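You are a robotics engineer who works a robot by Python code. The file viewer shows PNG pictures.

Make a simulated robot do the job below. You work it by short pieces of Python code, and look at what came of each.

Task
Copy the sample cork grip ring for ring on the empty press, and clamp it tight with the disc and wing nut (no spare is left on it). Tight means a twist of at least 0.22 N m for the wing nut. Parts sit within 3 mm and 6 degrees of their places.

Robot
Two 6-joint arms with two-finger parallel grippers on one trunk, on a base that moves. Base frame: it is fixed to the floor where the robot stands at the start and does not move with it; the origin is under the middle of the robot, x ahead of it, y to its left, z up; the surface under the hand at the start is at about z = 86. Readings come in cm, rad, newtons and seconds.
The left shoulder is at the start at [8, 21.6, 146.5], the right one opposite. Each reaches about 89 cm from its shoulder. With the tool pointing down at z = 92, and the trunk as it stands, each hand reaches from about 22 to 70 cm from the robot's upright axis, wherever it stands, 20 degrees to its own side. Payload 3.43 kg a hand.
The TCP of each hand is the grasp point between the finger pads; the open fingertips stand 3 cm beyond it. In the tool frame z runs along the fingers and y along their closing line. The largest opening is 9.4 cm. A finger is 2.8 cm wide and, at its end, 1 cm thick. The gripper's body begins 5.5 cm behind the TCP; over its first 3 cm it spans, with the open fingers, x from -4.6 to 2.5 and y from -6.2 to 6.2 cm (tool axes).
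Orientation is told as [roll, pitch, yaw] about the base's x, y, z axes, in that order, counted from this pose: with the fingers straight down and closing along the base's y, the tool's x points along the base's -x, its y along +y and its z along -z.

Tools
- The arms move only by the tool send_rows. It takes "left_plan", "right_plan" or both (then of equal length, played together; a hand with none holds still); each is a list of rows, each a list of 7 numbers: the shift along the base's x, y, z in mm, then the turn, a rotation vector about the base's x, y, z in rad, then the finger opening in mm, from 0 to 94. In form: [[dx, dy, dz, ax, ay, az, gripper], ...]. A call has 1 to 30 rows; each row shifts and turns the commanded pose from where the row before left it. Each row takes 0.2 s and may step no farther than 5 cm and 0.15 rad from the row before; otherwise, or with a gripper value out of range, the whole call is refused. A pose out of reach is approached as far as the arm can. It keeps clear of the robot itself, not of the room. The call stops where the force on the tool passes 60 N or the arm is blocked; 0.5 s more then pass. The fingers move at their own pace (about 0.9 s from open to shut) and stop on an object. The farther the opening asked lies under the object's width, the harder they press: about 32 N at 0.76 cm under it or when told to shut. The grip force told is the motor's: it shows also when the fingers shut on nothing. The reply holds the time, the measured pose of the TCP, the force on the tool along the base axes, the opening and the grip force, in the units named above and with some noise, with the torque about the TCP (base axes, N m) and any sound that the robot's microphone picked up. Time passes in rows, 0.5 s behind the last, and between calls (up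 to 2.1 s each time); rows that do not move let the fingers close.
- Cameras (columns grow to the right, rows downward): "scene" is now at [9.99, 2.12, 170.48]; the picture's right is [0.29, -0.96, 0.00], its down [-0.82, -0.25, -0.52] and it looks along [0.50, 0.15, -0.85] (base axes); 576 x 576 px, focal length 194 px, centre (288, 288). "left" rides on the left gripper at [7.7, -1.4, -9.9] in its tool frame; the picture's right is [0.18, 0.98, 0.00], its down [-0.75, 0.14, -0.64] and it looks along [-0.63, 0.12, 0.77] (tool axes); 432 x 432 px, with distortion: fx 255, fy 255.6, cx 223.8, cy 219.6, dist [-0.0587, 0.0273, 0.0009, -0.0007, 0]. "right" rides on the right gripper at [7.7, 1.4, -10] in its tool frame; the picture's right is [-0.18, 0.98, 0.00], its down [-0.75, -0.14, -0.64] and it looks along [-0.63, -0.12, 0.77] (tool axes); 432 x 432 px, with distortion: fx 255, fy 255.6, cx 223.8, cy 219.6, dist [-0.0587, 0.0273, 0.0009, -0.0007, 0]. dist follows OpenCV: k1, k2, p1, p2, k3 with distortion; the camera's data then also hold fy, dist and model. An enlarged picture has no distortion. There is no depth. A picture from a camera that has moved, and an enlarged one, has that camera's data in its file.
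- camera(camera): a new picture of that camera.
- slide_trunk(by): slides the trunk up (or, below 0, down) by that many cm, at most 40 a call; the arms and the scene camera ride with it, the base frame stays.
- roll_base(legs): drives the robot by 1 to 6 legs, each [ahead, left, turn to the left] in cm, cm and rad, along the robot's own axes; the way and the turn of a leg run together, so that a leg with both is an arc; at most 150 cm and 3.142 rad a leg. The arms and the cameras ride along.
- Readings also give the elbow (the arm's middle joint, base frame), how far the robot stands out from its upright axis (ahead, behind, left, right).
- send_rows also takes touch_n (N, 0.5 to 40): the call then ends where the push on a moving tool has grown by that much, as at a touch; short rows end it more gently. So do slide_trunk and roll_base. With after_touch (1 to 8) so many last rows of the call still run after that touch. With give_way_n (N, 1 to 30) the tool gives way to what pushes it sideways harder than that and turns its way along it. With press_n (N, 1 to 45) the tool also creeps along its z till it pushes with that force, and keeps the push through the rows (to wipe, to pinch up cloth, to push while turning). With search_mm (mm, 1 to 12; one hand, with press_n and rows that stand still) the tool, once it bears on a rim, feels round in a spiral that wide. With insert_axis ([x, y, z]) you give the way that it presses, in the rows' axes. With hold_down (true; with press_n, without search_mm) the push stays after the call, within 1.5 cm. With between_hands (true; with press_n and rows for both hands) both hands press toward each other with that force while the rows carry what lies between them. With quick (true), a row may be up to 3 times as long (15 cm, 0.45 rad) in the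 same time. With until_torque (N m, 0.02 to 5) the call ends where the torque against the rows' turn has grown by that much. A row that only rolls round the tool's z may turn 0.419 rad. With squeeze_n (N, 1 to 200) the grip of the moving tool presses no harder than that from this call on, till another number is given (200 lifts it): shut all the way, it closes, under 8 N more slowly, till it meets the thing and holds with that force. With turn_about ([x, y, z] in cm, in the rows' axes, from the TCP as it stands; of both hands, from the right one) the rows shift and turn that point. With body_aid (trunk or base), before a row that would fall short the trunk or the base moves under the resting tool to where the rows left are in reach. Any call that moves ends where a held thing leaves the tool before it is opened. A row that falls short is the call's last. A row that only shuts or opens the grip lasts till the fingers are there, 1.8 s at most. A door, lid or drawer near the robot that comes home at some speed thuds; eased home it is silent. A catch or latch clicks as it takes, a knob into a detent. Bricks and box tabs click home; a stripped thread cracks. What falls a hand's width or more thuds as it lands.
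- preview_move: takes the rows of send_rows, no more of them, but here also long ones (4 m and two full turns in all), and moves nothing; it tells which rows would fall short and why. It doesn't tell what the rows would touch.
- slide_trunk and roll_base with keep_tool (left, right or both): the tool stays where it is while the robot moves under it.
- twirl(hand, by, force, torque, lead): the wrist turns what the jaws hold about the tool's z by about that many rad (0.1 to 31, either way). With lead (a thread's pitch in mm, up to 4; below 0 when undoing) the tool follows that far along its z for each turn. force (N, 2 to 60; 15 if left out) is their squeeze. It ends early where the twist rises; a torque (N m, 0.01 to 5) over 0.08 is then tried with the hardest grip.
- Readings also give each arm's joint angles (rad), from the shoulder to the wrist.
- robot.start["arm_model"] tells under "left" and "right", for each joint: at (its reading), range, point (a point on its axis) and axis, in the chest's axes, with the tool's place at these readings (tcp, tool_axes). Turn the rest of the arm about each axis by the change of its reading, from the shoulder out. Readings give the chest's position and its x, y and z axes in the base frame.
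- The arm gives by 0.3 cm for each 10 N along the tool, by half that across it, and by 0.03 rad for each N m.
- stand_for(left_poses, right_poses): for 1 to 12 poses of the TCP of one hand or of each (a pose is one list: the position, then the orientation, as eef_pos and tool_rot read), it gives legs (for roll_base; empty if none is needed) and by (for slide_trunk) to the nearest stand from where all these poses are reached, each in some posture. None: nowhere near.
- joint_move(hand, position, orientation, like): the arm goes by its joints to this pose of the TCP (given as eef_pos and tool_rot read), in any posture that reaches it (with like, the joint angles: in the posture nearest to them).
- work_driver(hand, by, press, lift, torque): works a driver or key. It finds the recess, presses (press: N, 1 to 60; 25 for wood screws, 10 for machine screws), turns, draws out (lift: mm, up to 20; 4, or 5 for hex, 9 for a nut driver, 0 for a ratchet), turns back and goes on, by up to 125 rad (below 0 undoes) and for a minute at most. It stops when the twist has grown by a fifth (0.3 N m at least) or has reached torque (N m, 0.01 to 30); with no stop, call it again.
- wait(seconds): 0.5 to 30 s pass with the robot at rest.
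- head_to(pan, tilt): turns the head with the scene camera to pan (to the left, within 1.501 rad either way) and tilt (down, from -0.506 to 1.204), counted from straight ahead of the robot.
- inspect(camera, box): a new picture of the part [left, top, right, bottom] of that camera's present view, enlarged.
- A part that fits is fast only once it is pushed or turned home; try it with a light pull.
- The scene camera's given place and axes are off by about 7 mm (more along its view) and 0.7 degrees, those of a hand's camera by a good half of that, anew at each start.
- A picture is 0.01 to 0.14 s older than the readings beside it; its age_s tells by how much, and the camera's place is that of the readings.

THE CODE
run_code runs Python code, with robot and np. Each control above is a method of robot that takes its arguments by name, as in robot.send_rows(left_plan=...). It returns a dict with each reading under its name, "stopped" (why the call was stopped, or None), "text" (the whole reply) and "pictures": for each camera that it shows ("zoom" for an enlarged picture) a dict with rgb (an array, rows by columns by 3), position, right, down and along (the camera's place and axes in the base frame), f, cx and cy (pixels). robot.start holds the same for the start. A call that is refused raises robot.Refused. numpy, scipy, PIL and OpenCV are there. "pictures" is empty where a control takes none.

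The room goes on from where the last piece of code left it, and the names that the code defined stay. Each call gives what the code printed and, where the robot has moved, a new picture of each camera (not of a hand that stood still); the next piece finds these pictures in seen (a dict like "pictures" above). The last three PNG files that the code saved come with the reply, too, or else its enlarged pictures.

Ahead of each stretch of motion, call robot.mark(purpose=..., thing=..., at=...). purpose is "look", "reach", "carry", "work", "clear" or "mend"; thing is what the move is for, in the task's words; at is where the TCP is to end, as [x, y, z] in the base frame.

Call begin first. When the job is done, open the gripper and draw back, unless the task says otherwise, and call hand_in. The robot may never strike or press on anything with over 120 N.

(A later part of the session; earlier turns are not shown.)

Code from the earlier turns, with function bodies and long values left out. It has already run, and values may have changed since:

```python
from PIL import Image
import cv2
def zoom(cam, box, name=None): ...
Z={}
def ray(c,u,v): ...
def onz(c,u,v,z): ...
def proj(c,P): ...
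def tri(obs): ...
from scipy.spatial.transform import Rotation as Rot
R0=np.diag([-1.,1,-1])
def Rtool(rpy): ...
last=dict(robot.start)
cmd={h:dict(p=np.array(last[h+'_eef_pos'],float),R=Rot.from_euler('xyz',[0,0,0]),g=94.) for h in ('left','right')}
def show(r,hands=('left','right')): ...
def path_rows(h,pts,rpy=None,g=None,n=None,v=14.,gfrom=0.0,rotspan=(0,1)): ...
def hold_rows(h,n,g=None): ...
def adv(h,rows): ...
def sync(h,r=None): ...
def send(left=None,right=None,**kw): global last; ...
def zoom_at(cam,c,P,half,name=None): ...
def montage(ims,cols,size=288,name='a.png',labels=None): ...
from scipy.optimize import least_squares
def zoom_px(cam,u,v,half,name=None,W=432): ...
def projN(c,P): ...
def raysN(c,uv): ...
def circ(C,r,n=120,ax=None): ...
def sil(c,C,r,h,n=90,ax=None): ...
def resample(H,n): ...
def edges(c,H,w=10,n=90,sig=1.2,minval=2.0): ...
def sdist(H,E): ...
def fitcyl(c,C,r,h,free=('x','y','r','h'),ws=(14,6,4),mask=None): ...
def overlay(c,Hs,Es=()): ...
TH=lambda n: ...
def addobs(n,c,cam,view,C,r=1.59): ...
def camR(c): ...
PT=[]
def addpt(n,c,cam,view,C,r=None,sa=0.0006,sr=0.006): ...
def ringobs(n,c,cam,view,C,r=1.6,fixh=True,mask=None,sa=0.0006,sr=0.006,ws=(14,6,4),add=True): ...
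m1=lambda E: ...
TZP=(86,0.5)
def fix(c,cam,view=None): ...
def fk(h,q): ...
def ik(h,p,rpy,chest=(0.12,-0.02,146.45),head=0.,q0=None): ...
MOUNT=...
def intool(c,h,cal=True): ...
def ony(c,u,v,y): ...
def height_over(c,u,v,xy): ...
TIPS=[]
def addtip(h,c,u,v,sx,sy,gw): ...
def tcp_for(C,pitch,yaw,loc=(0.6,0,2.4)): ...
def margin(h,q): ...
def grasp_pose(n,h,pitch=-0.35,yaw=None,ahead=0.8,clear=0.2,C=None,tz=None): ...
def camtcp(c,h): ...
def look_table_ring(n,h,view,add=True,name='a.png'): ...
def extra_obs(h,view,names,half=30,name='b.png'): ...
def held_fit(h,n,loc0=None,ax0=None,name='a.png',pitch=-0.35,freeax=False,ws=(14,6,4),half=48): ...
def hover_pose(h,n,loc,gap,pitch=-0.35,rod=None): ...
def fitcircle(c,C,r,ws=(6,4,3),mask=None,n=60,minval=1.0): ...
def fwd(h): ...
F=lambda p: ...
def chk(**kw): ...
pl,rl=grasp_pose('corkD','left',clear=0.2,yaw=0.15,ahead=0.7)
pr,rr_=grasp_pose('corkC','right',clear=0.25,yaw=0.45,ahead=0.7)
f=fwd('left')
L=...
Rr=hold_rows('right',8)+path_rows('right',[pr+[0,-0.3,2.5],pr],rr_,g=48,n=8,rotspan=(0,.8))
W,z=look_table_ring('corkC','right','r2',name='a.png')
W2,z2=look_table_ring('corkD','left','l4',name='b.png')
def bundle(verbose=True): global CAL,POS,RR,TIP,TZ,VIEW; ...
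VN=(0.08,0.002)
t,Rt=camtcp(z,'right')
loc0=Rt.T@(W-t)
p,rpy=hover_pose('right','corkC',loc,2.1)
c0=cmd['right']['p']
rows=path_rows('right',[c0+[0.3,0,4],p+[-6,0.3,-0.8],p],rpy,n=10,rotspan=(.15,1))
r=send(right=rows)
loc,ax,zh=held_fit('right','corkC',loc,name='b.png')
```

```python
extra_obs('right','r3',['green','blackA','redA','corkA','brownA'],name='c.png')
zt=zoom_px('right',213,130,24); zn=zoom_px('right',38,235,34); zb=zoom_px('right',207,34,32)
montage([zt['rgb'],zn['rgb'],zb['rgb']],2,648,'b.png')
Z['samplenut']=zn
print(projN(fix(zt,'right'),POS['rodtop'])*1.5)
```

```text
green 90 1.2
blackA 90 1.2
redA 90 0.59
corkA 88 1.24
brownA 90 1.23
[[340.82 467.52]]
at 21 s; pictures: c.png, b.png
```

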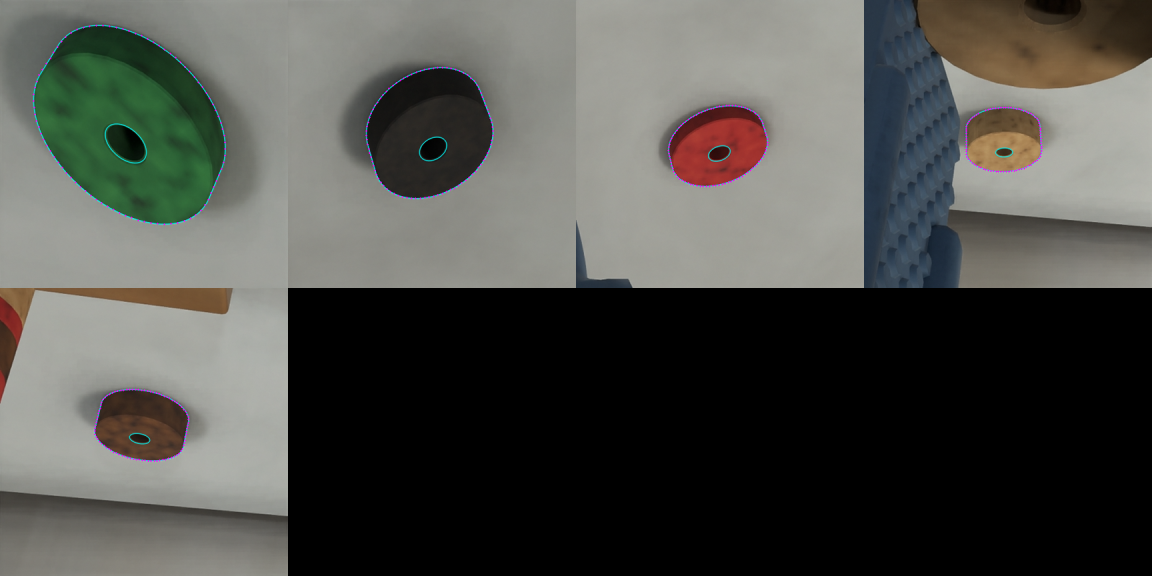

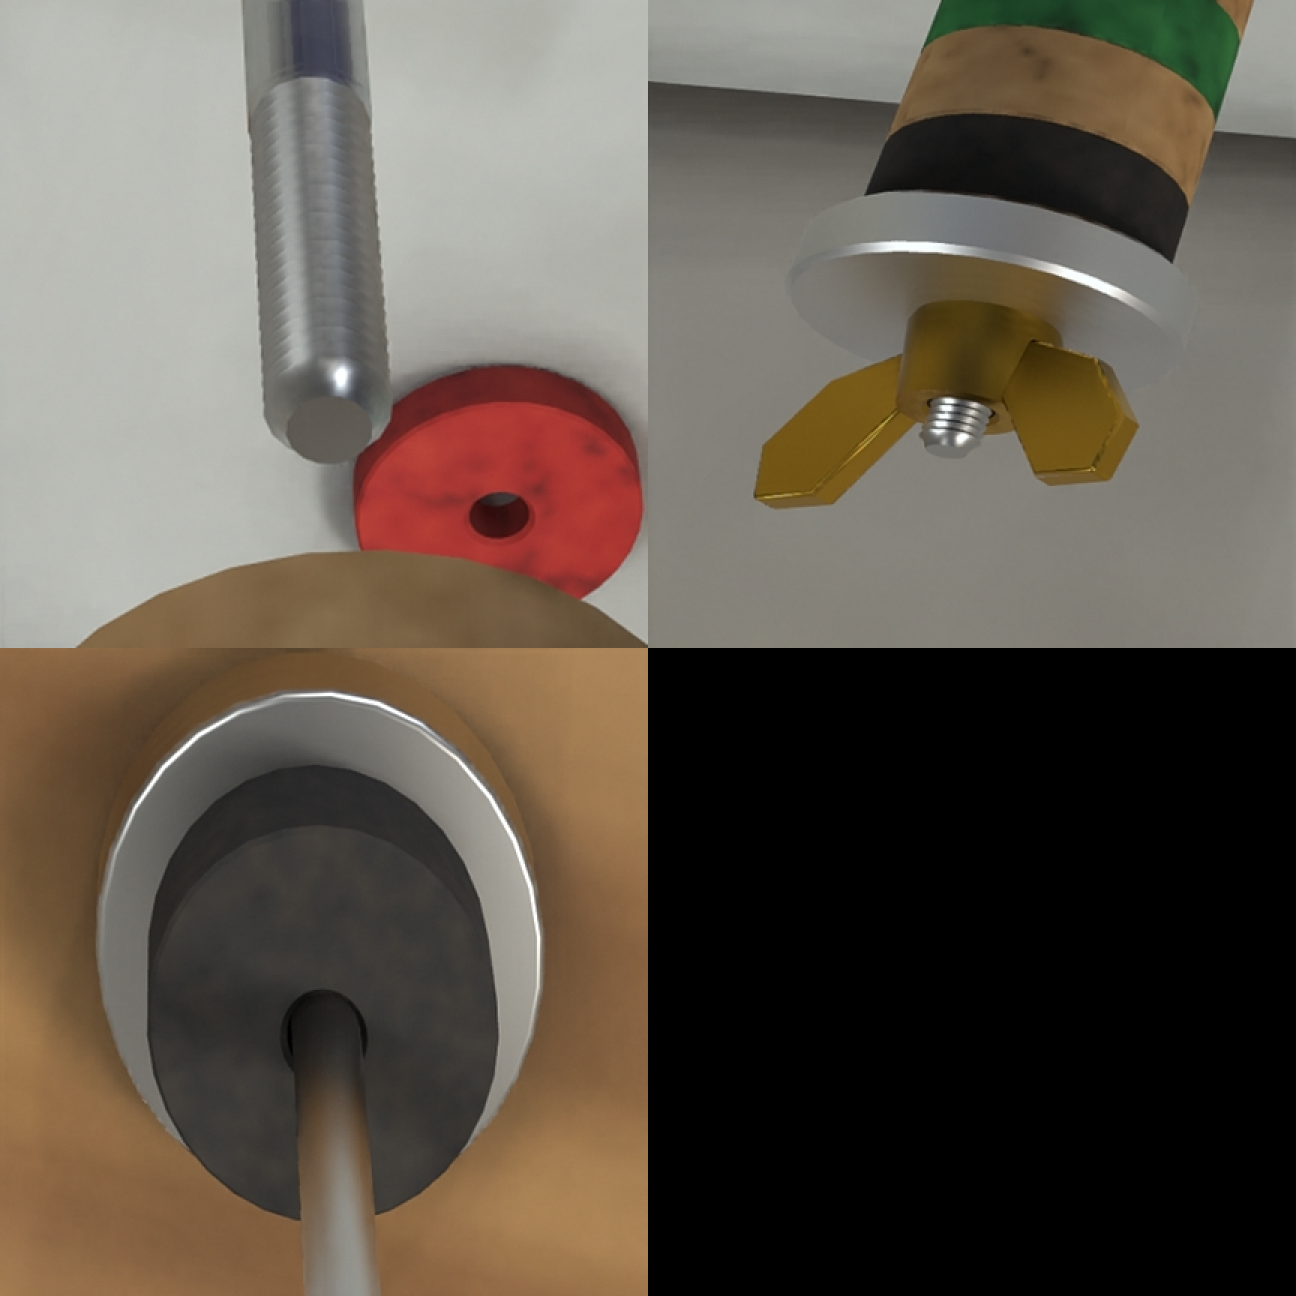

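```python
Ct,rt,o1=fitcircle(zt,onz(zt,329/1.5,430/1.5,102.7),0.2,ws=(3,2,2))
Cb,rb_,o2=fitcircle(zb,onz(zb,321/1.5,(966-648)/1.5,88.6),2.07,mask=lambda E:E[:,1]<290)
print(Ct,rt,Cb,rb_)
addpt('rodtop',zt,'right','r3',Ct); addpt('rodbase',zb,'right','r3',Cb,sa=0.0015); addpt('redB',zt,'right','r3',onz(zt,499/1.5,517/1.5,86.6))
montage([o1,o2],2,432)
bundle(['rodtop','rodbase'])
def offset(h,zt,uv,loc,view=None):
    """rod tip minus held hole, horizontal, from one picture"""
    zf=fix(zt,h,view); rod=onz(zf,uv[0],uv[1],POS['rodtop'][2]); ct=intool(zt,h)
    ring=zf['position']+camR(zf)@camR(ct).T@(loc-ct['position'])
    return rod,ring
loc,ax,zh=held_fit('right','corkC',loc,name='b.png')
uv=projN(zt,Ct)[0]
print(offset('right',zt,uv,loc),offset('right',zt,uv,loc,'r3'))
```

```text
[ 52.93  -1.53 102.7 ] 0.20449028166983618 [53.01 -1.49 88.6 ] 2.0941357107499443
table 85.91 +- 0.11 R 1.596 tip [1.38 0.09 3.01] cost 21.2
scene [-0.16  0.13  0.66] [ 0.29 -0.8   0.54]
left [-0.04  0.23 -0.25] [-0.14  0.47 -0.14]
right [ 0.29 -0.17 -0.03] [ 0.61  0.31 -0.26]
rodbase [52.59 -1.18 88.63] [0.11 0.04 0.17]
rodtop [ 52.59  -1.18 102.67] [0.11 0.04 0.12]
held corkC top centre in tool [ 0.53 -0.    2.33] tilt deg [] inliers 83 / 85
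(array([ 52.45,  -1.26, 102.67]), array([ 52.72,  -1.2 , 106.08])) (array([ 52.58,  -1.18, 102.67]), array([ 52.84,  -1.12, 106.1 ]))
at 21 s; pictures: a.png, b.png
```

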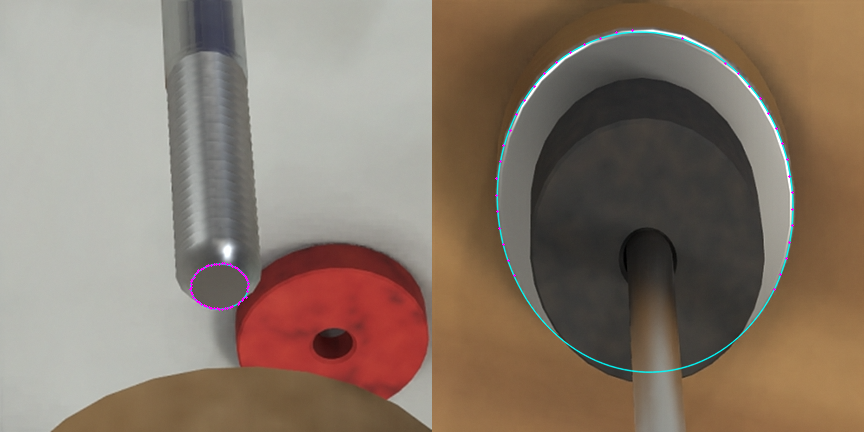

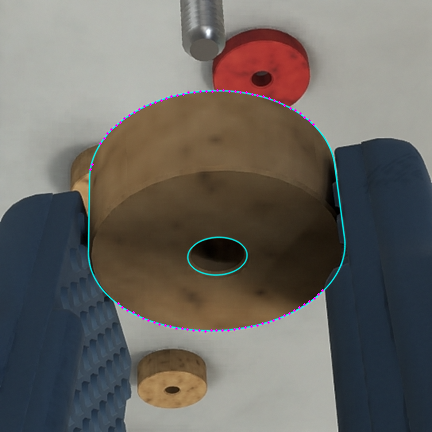

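```python
def thread_rows(h,dxy,ringtop,th,endtop):
    g=cmd[h]['g']; gap=ringtop-th-POS['rodtop'][2]; d=np.array(dxy)*10
    a=(gap-0.3)*10; rows=[[d[0]*.45,d[1]*.45,-a*.25,0,0,0,g],[d[0]*.4,d[1]*.4,-a*.25,0,0,0,g],[d[0]*.15,d[1]*.15,-a*.25,0,0,0,g],[0,0,-a*.25,0,0,0,g]]
    rows+=[[0,0,-3,0,0,0,g]]*3
    rest=(ringtop-endtop)*10-a-9; n=int(np.ceil(rest/8))
    rows+=[[0,0,-rest/n,0,0,0,g]]*n
    return [[float(x) for x in w] for w in rows]
rows=thread_rows('right',(-0.24,-0.03),106.1,1.27,95.9)
robot.mark(purpose="carry",thing="cork ring (2nd) down the press rod",at=F(cmd['right']['p']+np.array(rows)[:,:3].sum(0)/10))
r=send(right=rows,touch_n=8,give_way_n=2.5)
z=zoom_px('right',215,190,75,'a.png'); t,Rt=camtcp(z,'right'); print(t,t+Rt@loc)
```

```text
t 25.6 stopped None chest [0.11, -0.06, 146.45]
right pos [52.46, -1.34, 98.47] rot [0.001, -0.352, 0.396] F [0.2, -3.0, 0.6] T [-0.1, 0.01, 0.02] w 3.1 gf 25.5 | cmd [52.15 -1.31 98.21]
[52.28 -1.19 98.28] [52.57 -1.07 95.92]
at 26 s; pictures: scene, right, a.png
```

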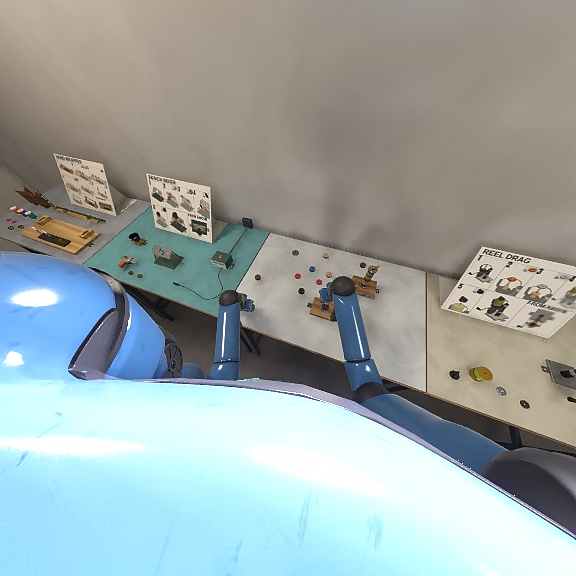

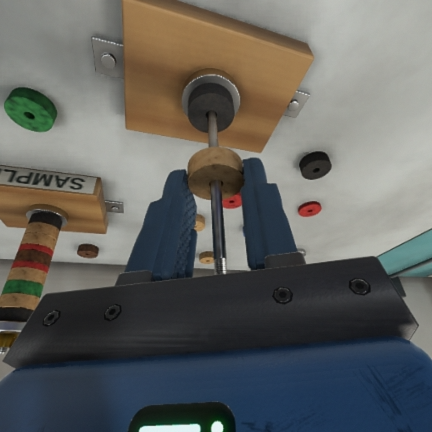

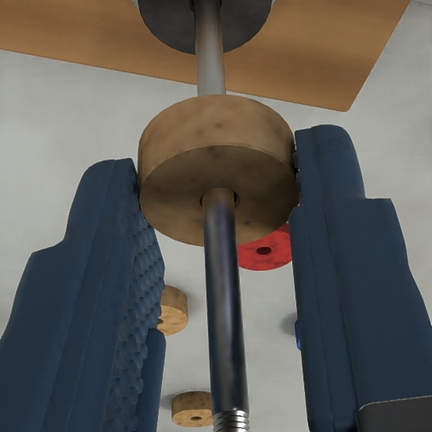

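```python
sync('right')
f=fwd('left'); s=np.array([-f[1],f[0],0]); d=(f*0.2-s*0.14+[0,0,-0.12])*10
robot.mark(purpose="reach",thing="cork ring (3rd); the right hand lets go of the 2nd",at=F(cmd['left']['p']+d/10))
r=send(left=[F(d)+[0,0,0,24.5],[0,0,0,0,0,0,24.5]],right=hold_rows('right',2,48))
t,Rt=camtcp(z2,'left'); loc0=Rt.T@(W2-t-d/10); loc0[1]=0
loc,ax,_=held_fit('left','corkD',loc0,name='c.png')
print(r['left_grip_width'],r['right_grip_width'])
assert 2.9<r['left_grip_width']<3.25 and r['right_grip_width']>4
p,rpy=hover_pose('left','corkD',loc,2.1)
c0=cmd['left']['p']
L=path_rows('left',[c0+[0.2,-0.5,4],p+[-2,9,-1.2],p],rpy,n=14,rotspan=(.15,1))
c1=cmd['right']['p']; f=fwd('right')
Rr=path_rows('right',[c1-f*3+[0,0,.5],c1-f*5.5+[0,-2.5,.6],[42,-20,97]],[0,-0.35,0.2],n=9,rotspan=(.3,1))
chk(left=L,right=Rr+hold_rows('right',5))
robot.mark(purpose="carry",thing="cork ring (3rd) to the press rod",at=F(p))
r=send(left=L,right=Rr)
loc,ax,zh=held_fit('left','corkD',loc,name='b.png'); print(camtcp(zh,'left')[0])
def rodtip(h,name='a.png'):
    c=robot.camera(camera=h)['pictures'][h]; z=zoom_at(h,fix(c,h),POS['rodtop'],24); zf=fix(z,h)
    # search for the flat tip: dark disc with an edge all round
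    im=cv2.GaussianBlur(z['rgb'].astype(np.float32).mean(2),(0,0),1.2); gx=cv2.Sobel(im,cv2.CV_32F,1,0)/8; gy=cv2.Sobel(im,cv2.CV_32F,0,1)/8
    C=POS['rodtop']; u0=projN(zf,C)[0]; Q,N=resample(projN(zf,circ(C,0.2)),48); Qi=u0+(Q-u0)*0.6
    best=(-1e9,)
    for du in range(-45,46):
        for dv in range(-45,46):
            X=np.clip((Q+[du,dv]).astype(int),0,431); Xi=np.clip((Qi+[du,dv]).astype(int),0,431)
            gn=abs(gx[X[:,1],X[:,0]]*N[:,0]+gy[X[:,1],X[:,0]]*N[:,1])
            sc=np.sqrt(gn).mean()-0.1*im[Xi[:,1],Xi[:,0]].std()
            if sc>best[0]: best=(sc,du,dv)
    uv=u0+best[1:]
    Ct,rt,o=fitcircle(zf,onz(zf,uv[0],uv[1],C[2]),0.2,ws=(3,2,2)); Image.fromarray(o).save(name); print('tip radius %.3f'%rt)
    return z,projN(zf,Ct)[0]
zt,uv=rodtip('left'); rod,ring=offset('left',zt,uv,loc); print(rod,ring,rod-ring)
```

```text
t 26.7 stopped None chest [0.11, -0.02, 146.45]
left pos [42.55, 33.6, 89.48] rot [0.001, -0.346, 0.148] F [-0.1, -0.8, -0.3] T [0.03, 0.0, 0.05] w 3.02 gf 25.2 | cmd [42.57 33.63 89.39]
right pos [52.48, -1.33, 98.44] rot [0.001, -0.352, 0.396] F [0.7, -0.1, -0.1] T [0.01, -0.03, 0.0] w 4.77 gf 0.1 | cmd [52.46 -1.34 98.47]
held corkD top centre in tool [0.35 0.01 2.19] tilt deg [] inliers 86 / 87
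3.02 4.77
preview: every row is in reach
Traceback (most recent call last):
  File "code32", line 15, in <module>
    chk(left=L,right=Rr+hold_rows('right',5))
    ~~~^^^^^^^^^^^^^^^^^^^^^^^^^^^^^^^^^^^^^^
  File "code27", line 8, in chk
    a=np.array(v); assert np.linalg.norm(a[:,:3],axis=1).max()<50 and np.linalg.norm(a[:,3:6],axis=1).max()<0.15,(np.linalg.norm(a[:,:3],axis=1).max(),np.linalg.norm(a[:,3:6],axis=1).max())
                          ^^^^^^^^^^^^^^^^^^^^^^^^^^^^^^^^^^^^^^^^^^^^^^^^^^^^^^^^^^^^^^^^^^^^^^^^^^^^^^^^^^^^^^
AssertionError: (np.float64(53.79299738940086), np.float64(0.06876799162571601))
at 27 s; pictures: scene, right, left, c.png
```

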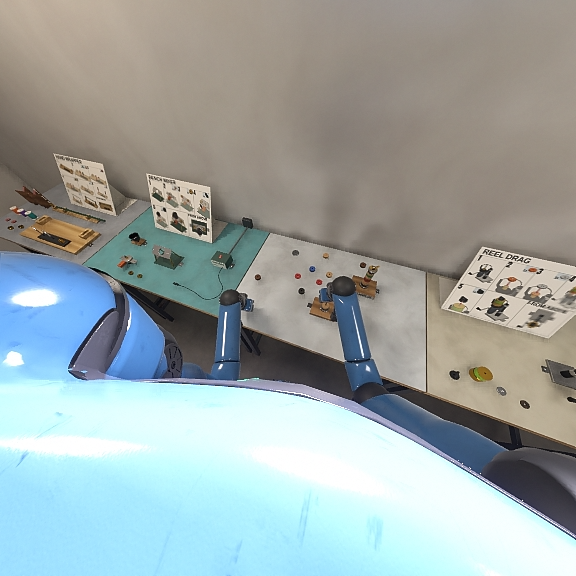

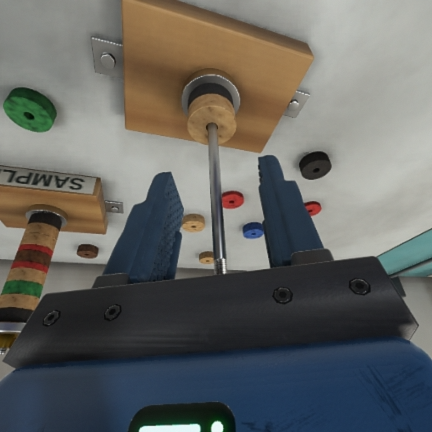

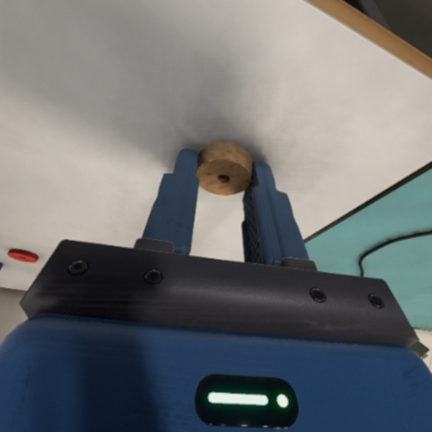

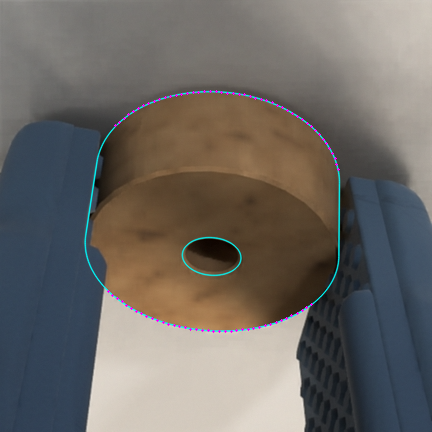

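```python
L=path_rows('left',[c0+[0.2,-0.5,4],p+[-2,9,-1.2],p],rpy,n=16,rotspan=(.15,1))
chk(left=L,right=Rr+hold_rows('right',7))
robot.mark(purpose="carry",thing="cork ring (3rd) to the press rod",at=F(p))
r=send(left=L,right=Rr)
loc,ax,zh=held_fit('left','corkD',loc,name='b.png'); print(camtcp(zh,'left')[0])
def rodtip(h,name='a.png'):
    c=robot.camera(camera=h)['pictures'][h]; z=zoom_at(h,fix(c,h),POS['rodtop'],24); zf=fix(z,h)
    im=cv2.GaussianBlur(z['rgb'].astype(np.float32).mean(2),(0,0),1.2); gx=cv2.Sobel(im,cv2.CV_32F,1,0)/8; gy=cv2.Sobel(im,cv2.CV_32F,0,1)/8
    C=POS['rodtop']; u0=projN(zf,C)[0]; Q,N=resample(projN(zf,circ(C,0.2)),48); Qi=u0+(Q-u0)*0.6
    best=(-1e9,)
    for du in range(-55,56):
        for dv in range(-55,56):
            X=np.clip((Q+[du,dv]).astype(int),0,431); Xi=np.clip((Qi+[du,dv]).astype(int),0,431)
            gn=abs(gx[X[:,1],X[:,0]]*N[:,0]+gy[X[:,1],X[:,0]]*N[:,1])
            sc=np.sqrt(gn).mean()-0.1*im[Xi[:,1],Xi[:,0]].std()
            if sc>best[0]: best=(sc,du,dv)
    uv=u0+best[1:]
    Ct,rt,o=fitcircle(zf,onz(zf,uv[0],uv[1],C[2]),0.2,ws=(3,2,2)); Image.fromarray(o).save(name); print('tip radius %.3f'%rt)
    return z,projN(zf,Ct)[0]
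zt,uv=rodtip('left'); rod,ring=offset('left',zt,uv,loc); print(rod,ring,rod-ring)
```

```text
preview: every row is in reach
t 30.5 stopped None chest [0.12, -0.03, 146.45]
left pos [52.13, -1.19, 108.34] rot [-0.001, -0.346, -0.401] F [0.3, 0.4, 0.2] T [-0.02, 0.01, 0.01] w 3.02 gf 25.2 | cmd [ 52.2   -1.02 108.22]
right pos [41.77, -19.84, 96.9] rot [-0.002, -0.35, 0.205] F [-0.5, 0.1, -0.1] T [-0.04, 0.02, 0.01] w 4.77 gf 0.1 | cmd [ 42. -20.  97.]
held corkD top centre in tool [0.34 0.01 2.21] tilt deg [] inliers 87 / 87
[ 52.13  -1.1  108.43]
tip radius 0.202
[ 52.66  -1.32 102.67] [ 52.53  -1.26 106.23] [ 0.13 -0.06 -3.56]
at 31 s; pictures: scene, right, left, b.png, a.png
```

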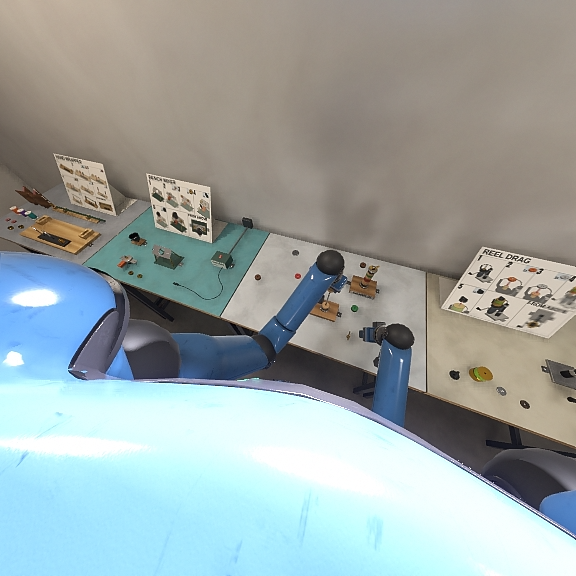

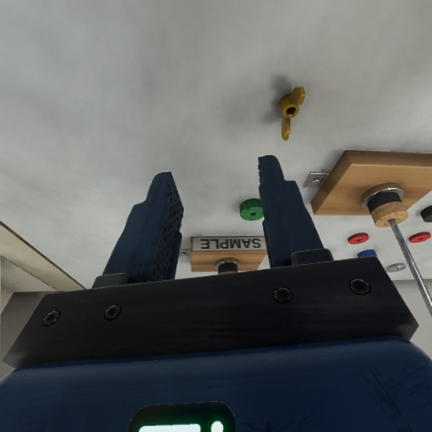

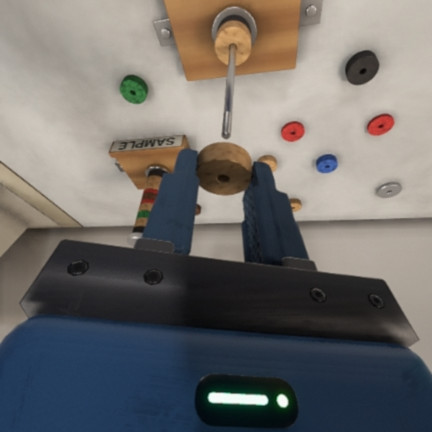

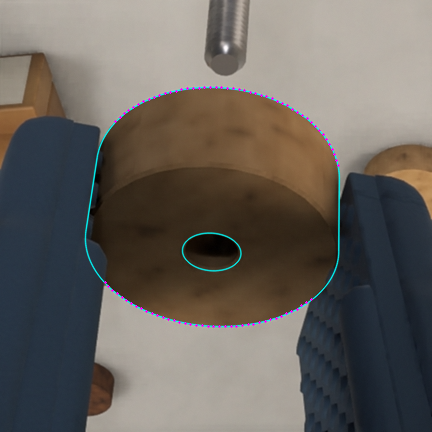

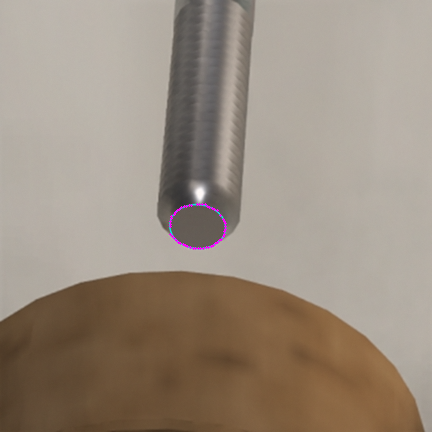

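```python
Z['nut2']=zoom_px('right',291,111,36)
rows=thread_rows('left',(0.08,-0.07),ring[2],1.27,95.9)
robot.mark(purpose="carry",thing="cork ring (3rd) down the press rod",at=F(cmd['left']['p']+np.array(rows)[:,:3].sum(0)/10))
r=send(left=rows,touch_n=8,give_way_n=2.5)
z=zoom_px('left',222,190,75,'a.png'); t,Rt=camtcp(z,'left'); print(t,t+Rt@loc)
Image.fromarray(Z['nut2']['rgb']).save('b.png')
```

```text
t 35.3 stopped None chest [0.11, -0.03, 146.45]
left pos [52.25, -1.22, 97.94] rot [-0.001, -0.345, -0.401] F [-0.2, 0.0, 0.3] T [0.02, 0.02, -0.03] w 3.01 gf 25.1 | cmd [52.28 -1.09 97.89]
[52.12 -1.02 97.94] [52.52 -1.18 95.75]
at 35 s; pictures: scene, left, a.png, b.png
```

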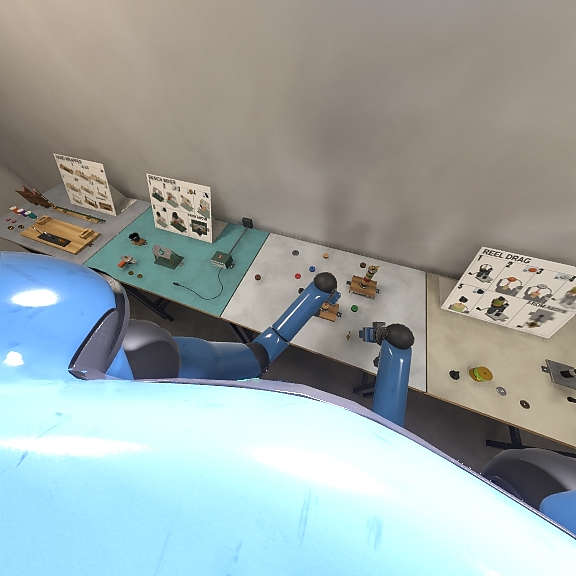

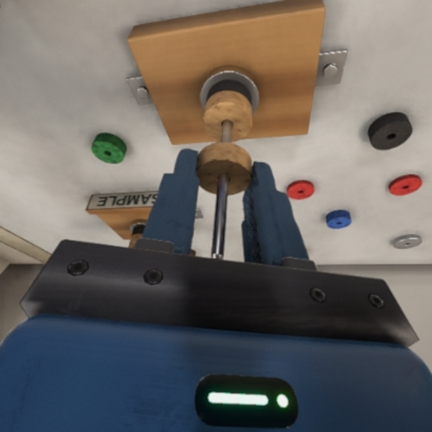

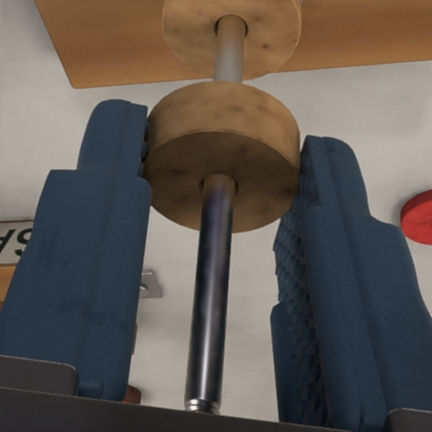

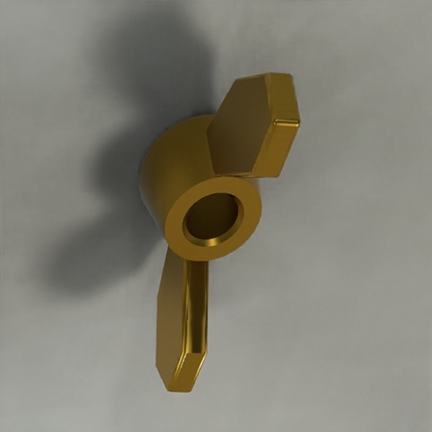

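```python
STACK=[88.63+3*1.27]
def obstacles():
    x,y,zt_=POS['rodtop']; P=[[x,y,z,0.3] for z in np.arange(zt_,88,-0.5)]
    for z in np.arange(STACK[0],88,-0.6): P+=[list(q)+[0] for q in circ([x,y,z],1.6,12)]
    P+=[[70.6,-17.3,z,2.2] for z in np.arange(101.5,88,-1)]
    P+=[[a,b,87.8,0] for a in np.linspace(48,57.5,6) for b in np.linspace(-7.4,5,8)]
    return np.array(P)
def clearance(h,rows):
    O=obstacles(); p=cmd[h]['p'].copy(); R=cmd[h]['R']; out=[]; cy=MOUNT[h]['position'][1]
    for w in rows:
        g=max(w[6],31)/20; B={'fing':[(-1.4,1.4,g,g+2,-5.5,3),(-1.4,1.4,-g-2,-g,-5.5,3)],'body':[(-4.6,2.5,-6.2,6.2,-8.5,-5.5),(-7,4,-6.2,6.2,-22,-8.5)],'cam':[(2.5,11,cy-3,cy+3,-14,-7.5)]}
        best={k:99 for k in B}
        for s in (.33,.67,1):
            pp=p+np.array(w[:3])/10*s; RR_=(Rot.from_rotvec(np.array(w[3:6])*s)*R).as_matrix()@R0; Q=(O[:,:3]-pp)@RR_
            for k,bs in B.items():
                for b in bs:
                    b=np.array(b); d=np.linalg.norm(np.maximum(0,np.maximum(b[0::2]-Q,Q-b[1::2])),axis=1)-O[:,3]; best[k]=min(best[k],d.min())
        p=pp; R=Rot.from_rotvec(w[3:6])*R; out.append([best[k] for k in B])
    out=np.array(out); print('clearance fingers',np.round(out[:,0],1),'\n body',np.round(out[:,1],1),'\n cam',np.round(out[:,2],1)); return out
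p,rpy=grasp_pose('redB','left',clear=0.17,ahead=0.45,yaw=-0.3); print(p)
c0=cmd['left']['p']; f=fwd('left'); cmd['left']['g']=48
L=[[0,0,0,0,0,0,48]]+path_rows('left',[c0+[0,0,3]+f*.3,c0+[3,-0.6,7],[60,3,103],p+[-0.3,0,3],p],rpy,n=13,rotspan=(.3,.85))
chk(left=L); o=clearance('left',L)
assert o.min()>0.5
robot.mark(purpose="reach",thing="thin red ring (4th), after letting go of the cork ring",at=F(p))
r=send(left=L)
W,z=look_table_ring('redB','left','l5',name='a.png')
zs=zoom_px('right',390,210,42,'b.png')
```

```text
[67.02  4.41 89.37]
preview: every row is in reach
clearance fingers [2.1 2.1 2.1 2.1 1.9 1.9 2.6 3.9 5.6 7.2 7.8 7.5 7.1 7. ] 
 body [0.8 1.  1.8 3.2 5.1 6.  4.9 4.1 4.  3.9 4.5 4.5 4.2 4.1] 
 cam [5.1 5.2 5.4 6.1 7.2 7.8 6.5 5.1 4.  4.1 4.6 4.3 3.8 3.7]
t 38.9 stopped None chest [0.13, -0.02, 146.45]
left pos [66.98, 4.55, 89.55] rot [-0.003, -0.348, -0.301] F [-0.3, 0.3, -0.9] T [0.01, -0.02, -0.01] w 4.81 gf 0.1 | cmd [67.02  4.41 89.37]
redB seen at [67.29  4.29 86.57] npts 88 camtcp [66.91  4.52 89.63] ahead 0.71 side -0.10 clear 0.39
at 39 s; pictures: scene, left, a.png, b.png
```

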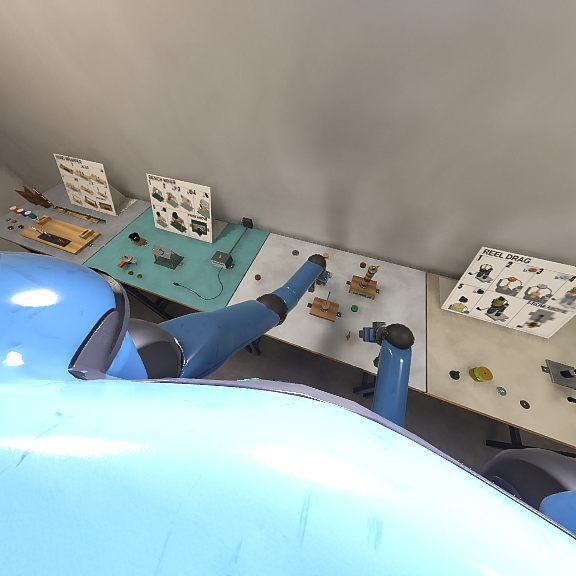

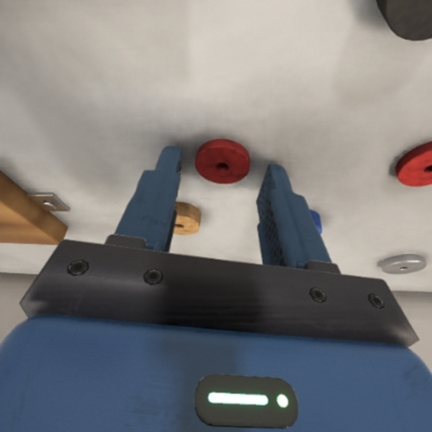

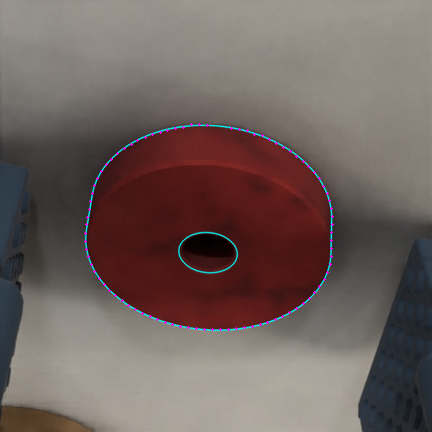

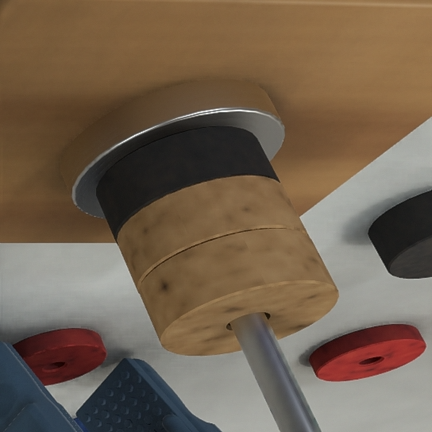

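```python
def close_on(h,n,W,z,ahead,clear,g=24.5,pitch=-0.35):
    t,Rt=camtcp(z,h); corner=t+Rt@np.array([1.38,0,3.0]); y=Rt[:,1]; fw=np.cross(y,[0,0,1])
    d=fw*((W-corner)@fw-ahead)+y*((W-corner)@y); d[2]=clear-(corner[2]-(W[2]-TH(n)+0.02)); d*=10
    print('nudge',d); assert np.linalg.norm(d)<12
    r=send(**{h:[F(d)+[0,0,0,g+14],[0,0,0,0,0,0,g]]})
    loc0=Rt.T@(W-t-d/10); loc0[1]=0
    return held_fit(h,n,loc0,name='c.png',pitch=pitch)[0]
robot.mark(purpose="reach",thing="thin red ring (4th)",at=[67.25,4.25,89.1])
loc=close_on('left','redB',W,z,0.42,0.08)
```

```text
nudge [ 2.46 -1.77 -3.08]
t 40.1 stopped None chest [0.1, -0.06, 146.45]
left pos [67.16, 4.22, 89.28] rot [-0.001, -0.348, -0.301] F [0.5, -0.5, 1.2] T [0.01, -0.02, -0.02] w 3.09 gf 25.5 | cmd [67.27  4.24 89.07]
held redB top centre in tool [0.91 0.01 2.61] tilt deg [] inliers 87 / 98
at 40 s; pictures: scene, left, c.png
```

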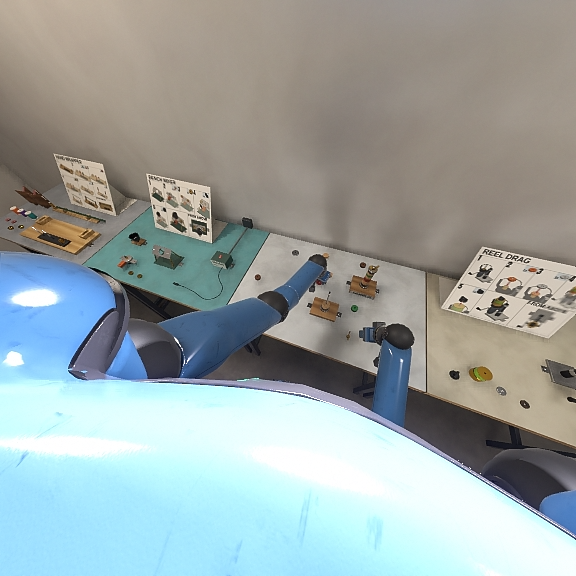

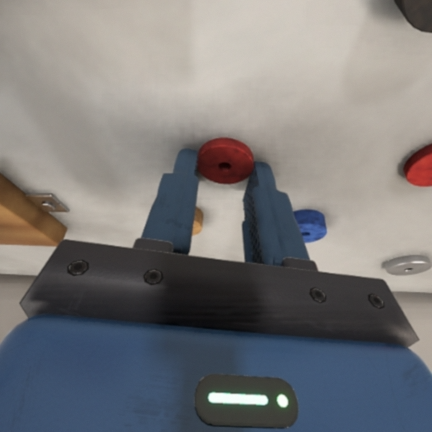

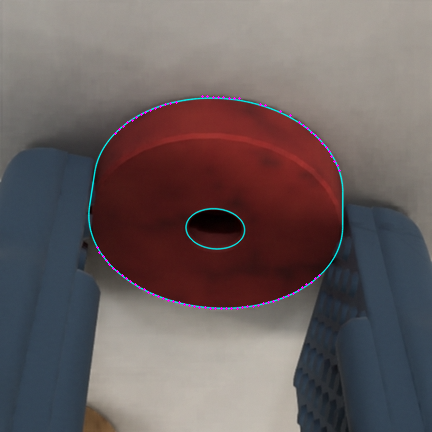

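```python
def measure(h,n,loc,pitch=-0.35):
    loc,ax,zh=held_fit(h,n,loc,name='b.png',pitch=pitch)
    zt,uv=rodtip(h); rod,ring=offset(h,zt,uv,loc); t=camtcp(zt,h)[0]
    print('camtcp',t,'rod',rod,'ring',ring,'offset',rod-ring)
    return loc,rod,ring
p,rpy=hover_pose('left','redB',loc,2.0); c0=cmd['left']['p']
L=path_rows('left',[c0+[-0.3,0,4],[60,3.2,104],p+[2.5,1.2,-0.2],p],rpy,n=10,rotspan=(.15,1))
chk(left=L); o=clearance('left',L); assert o.min()>1.5
robot.mark(purpose="carry",thing="thin red ring (4th) to the press rod",at=F(p))
r=send(left=L)
loc,rod,ring=measure('left','redB',loc)
```

```text
preview: every row is in reach
clearance fingers [7.4 7.7 8.2 8.4 6.5 4.7 3.  2.1 1.9 2.1] 
 body [ 4.2  4.5  4.8  4.4  4.4  4.6  6.4  8.5  9.7 10.2] 
 cam [ 3.6  3.8  4.7  4.1  3.9  5.4  8.  10.4 11.7 12.2]
t 42.4 stopped None chest [0.08, -0.02, 146.45]
left pos [52.55, -0.98, 108.16] rot [0.001, -0.348, -0.398] F [-0.7, 0.7, 0.0] T [-0.03, 0.01, -0.04] w 3.09 gf 25.5 | cmd [ 52.54  -1.17 108.07]
held redB top centre in tool [0.87 0.01 2.67] tilt deg [] inliers 98 / 98
tip radius 0.201
camtcp [ 52.48  -1.02 108.26] rod [ 52.6   -1.17 102.67] ring [ 52.57  -1.05 105.46] offset [ 0.03 -0.12 -2.78]
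at 42 s; pictures: scene, left, b.png, a.png
```

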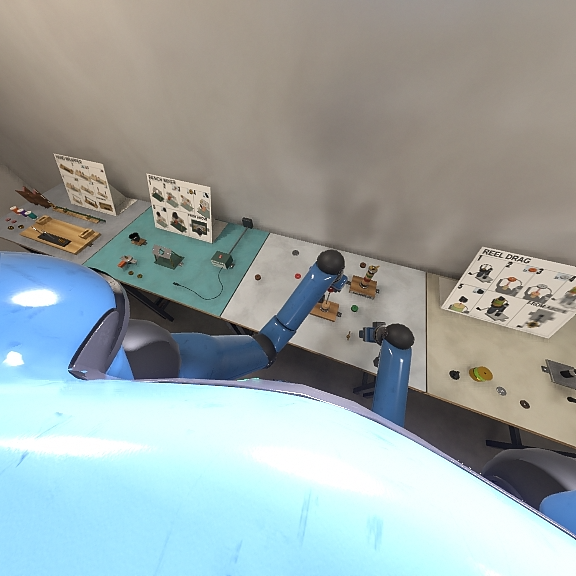

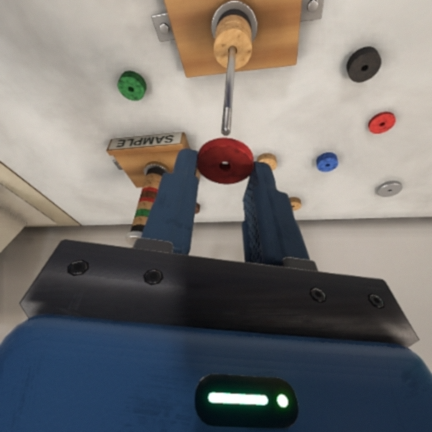

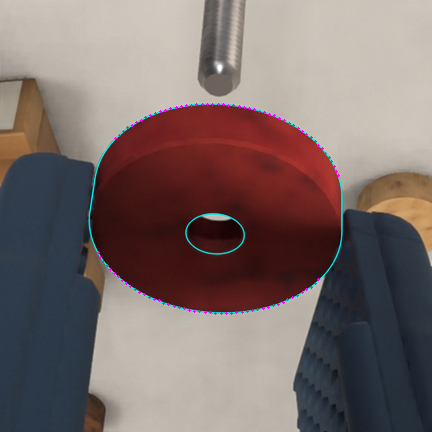

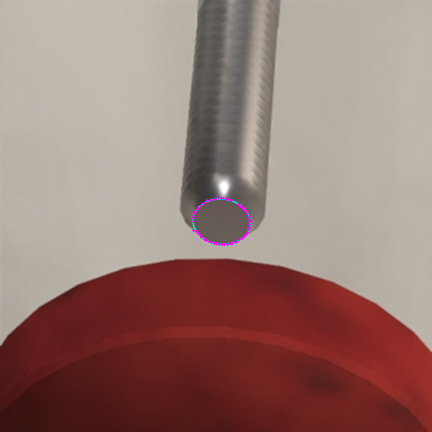

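```python
def thread(h,n,dxy,ring,endtop,label,touch=7):
    rows=thread_rows(h,dxy,ring[2],TH(n),endtop)
    robot.mark(purpose="carry",thing=label+" down the press rod",at=F(cmd[h]['p']+np.array(rows)[:,:3].sum(0)/10))
    r=send(**{h:rows},touch_n=touch,give_way_n=2.5)
    z=zoom_px(h,220,175,75,'a.png'); t,Rt=camtcp(z,h); print('camtcp',t,'ring top',t+Rt@loc)
    return r
r=thread('left','redB',(0.0,-0.06),ring,95.5,"thin red ring (4th)")
```

```text
t 47.1 stopped None chest [0.12, -0.03, 146.45]
left pos [52.67, -1.2, 98.25] rot [0.0, -0.348, -0.399] F [0.4, -0.3, 0.1] T [0.03, 0.0, -0.02] w 3.09 gf 25.6 | cmd [52.54 -1.23 98.11]
camtcp [52.51 -1.12 98.3 ] ring top [52.6  -1.15 95.5 ]
at 47 s; pictures: scene, left, a.png
```

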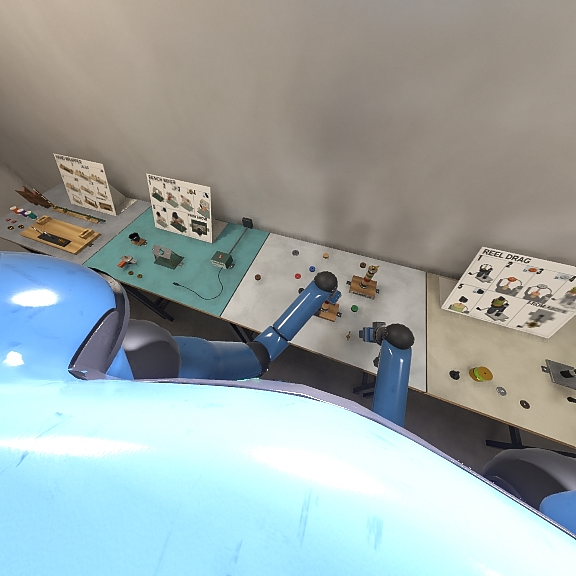

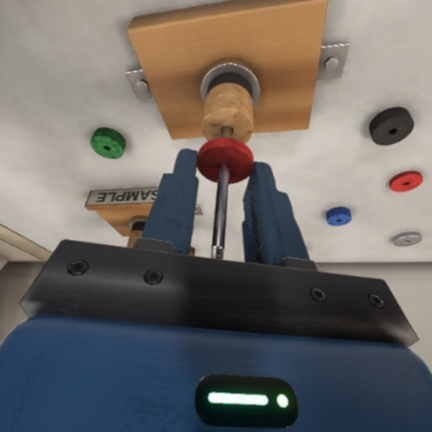

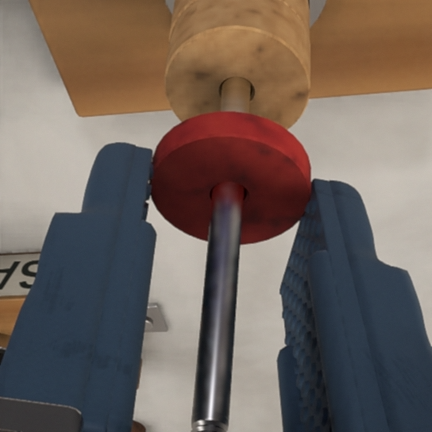

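```python
STACK[0]=88.63+3*1.27+0.635
def leave_rod_to(h,p,rpy,n,way='back',mid=None):
    c0=cmd[h]['p']; f=fwd(h); s=np.array([-f[1],f[0],0])*(1 if h=='left' else -1); cmd[h]['g']=48
    if way=='back': pts=[c0-f*2.7+[0,0,1.5],c0-f*4.2+s*3+[0,0,2.5]]
    else: pts=[c0+[0,0,3]+f*.3,c0+f*3+[0,0,7]]
    if mid is not None: pts.append(mid)
    u=(pts[-1]-p); u[2]=0; u/=np.linalg.norm(u)
    return [[0,0,0,0,0,0,48]]+path_rows(h,pts+[p+u*2.5+[0,0,4.5],p+u*0.15+[0,0,1.8],p],rpy,n=n,rotspan=(.27,.85))
p,rpy=grasp_pose('brownB','left',clear=0.12,ahead=0.65,yaw=0.15); print(p)
L=leave_rod_to('left',p,rpy,17)
chk(left=L); o=clearance('left',L); assert o.min()>0.5
robot.mark(purpose="reach",thing="brown ring (5th), after letting go of the red ring",at=F(p))
r=send(left=L)
W,z=look_table_ring('brownB','left','l6',name='a.png')
zs=zoom_px('right',390,210,42,'b.png')
```

```text
[60.59 35.77 89.32]
preview: every row is in reach
clearance fingers [ 2.   1.9  1.7  1.9  1.2  1.8  3.3  6.4  9.8 11.8 14.3 17.1 19.7 22.2
 24.3 25.8 26.4 26.3] 
 body [ 0.9  1.1  1.7  2.8  3.9  4.8  5.1  6.4  9.2 12.8 16.6 19.8 21.3 22.8
 24.  24.8 24.8 24.7] 
 cam [ 4.9  5.1  5.9  7.3  8.7  9.9 10.9 12.3 14.2 16.6 19.3 21.4 22.3 23.3
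 24.2 25.  25.  25. ]
t 51.5 stopped None chest [0.11, -0.04, 146.45]
left pos [60.5, 35.77, 89.47] rot [-0.004, -0.344, 0.147] F [-0.4, -0.3, -0.9] T [0.01, -0.03, 0.03] w 4.81 gf 0.2 | cmd [60.59 35.77 89.32]
brownB seen at [61.03 35.92 87.06] npts 74 camtcp [60.47 35.87 89.41] ahead 0.86 side -0.02 clear 0.31
at 52 s; pictures: scene, left, a.png, b.png
```

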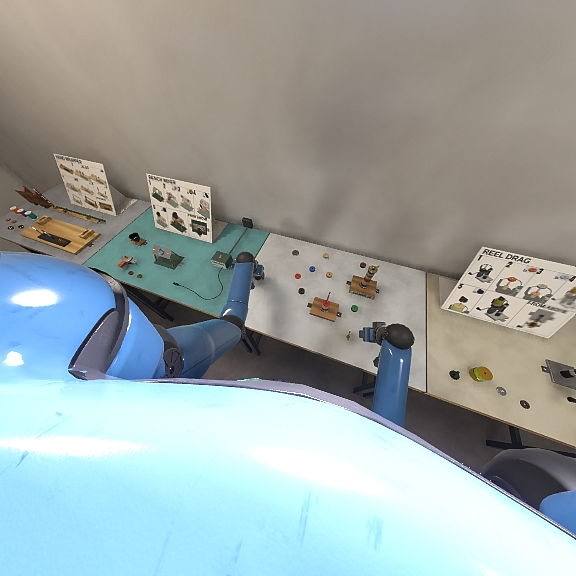

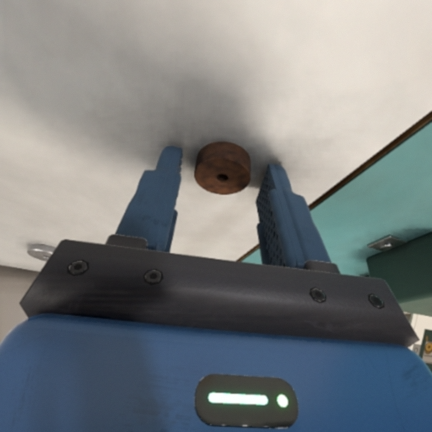

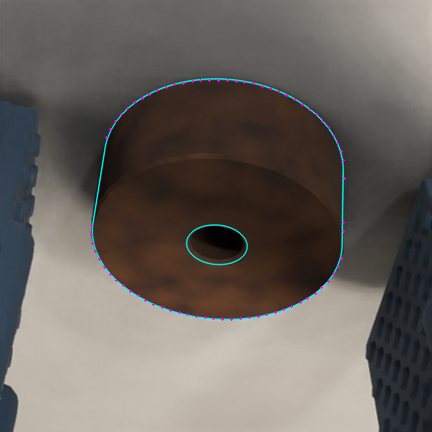

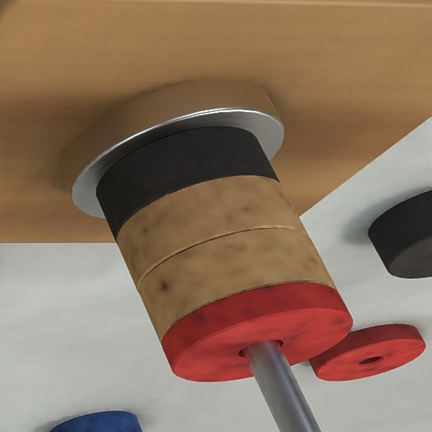

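```python
robot.mark(purpose="reach",thing="brown ring (5th)",at=F(cmd['left']['p']))
loc=close_on('left','brownB',W,z,0.75,0.2)
assert 2.9<last['left_grip_width']<3.25
p,rpy=hover_pose('left','brownB',loc,1.95); c0=cmd['left']['p']
L=path_rows('left',[c0+[-0.1,-0.5,4],p+[2,9,-1.2],p],rpy,n=16,rotspan=(.15,1))
chk(left=L); o=clearance('left',L); assert o.min()>1.5
robot.mark(purpose="carry",thing="brown ring (5th) to the press rod",at=F(p))
r=send(left=L)
loc,rod,ring=measure('left','brownB',loc)
```

```text
nudge [ 1.11 -0.09 -1.12]
t 52.2 stopped None chest [0.12, -0.03, 146.45]
left pos [60.83, 35.67, 89.31] rot [-0.002, -0.344, 0.147] F [0.1, 0.6, -0.1] T [0.0, 0.0, 0.01] w 3.03 gf 18.1 | cmd [60.7  35.77 89.21]
held brownB top centre in tool [0.43 0.   2.12] tilt deg [] inliers 85 / 87
preview: every row is in reach
clearance fingers [27.2 27.2 27.  26.3 24.9 22.8 20.2 17.8 14.8 10.3  6.5  3.5  1.7  1.7
  1.8  2.2] 
 body [24.7 24.9 25.2 25.4 25.1 24.2 21.  17.3 13.8 11.2  9.9  9.7  9.9 10.2
 10.3 10.3] 
 cam [25.  25.1 25.3 25.6 25.3 24.6 22.9 19.5 16.4 13.9 12.6 12.1 12.1 12.3
 12.4 12.4]
t 55.9 stopped None chest [0.11, -0.03, 146.45]
left pos [52.23, -1.03, 108.11] rot [0.003, -0.349, -0.403] F [-0.2, 0.1, 0.8] T [0.03, -0.01, 0.02] w 3.02 gf 21.9 | cmd [ 52.28  -1.06 108.03]
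held brownB top centre in tool [0.42 0.01 2.14] tilt deg [] inliers 87 / 87
tip radius 0.201
camtcp [ 52.32  -0.95 108.19] rod [ 52.66  -1.19 102.67] ring [ 52.64  -1.07 106.04] offset [ 0.02 -0.11 -3.36]
at 56 s; pictures: scene, left, c.png, b.png, a.png
```

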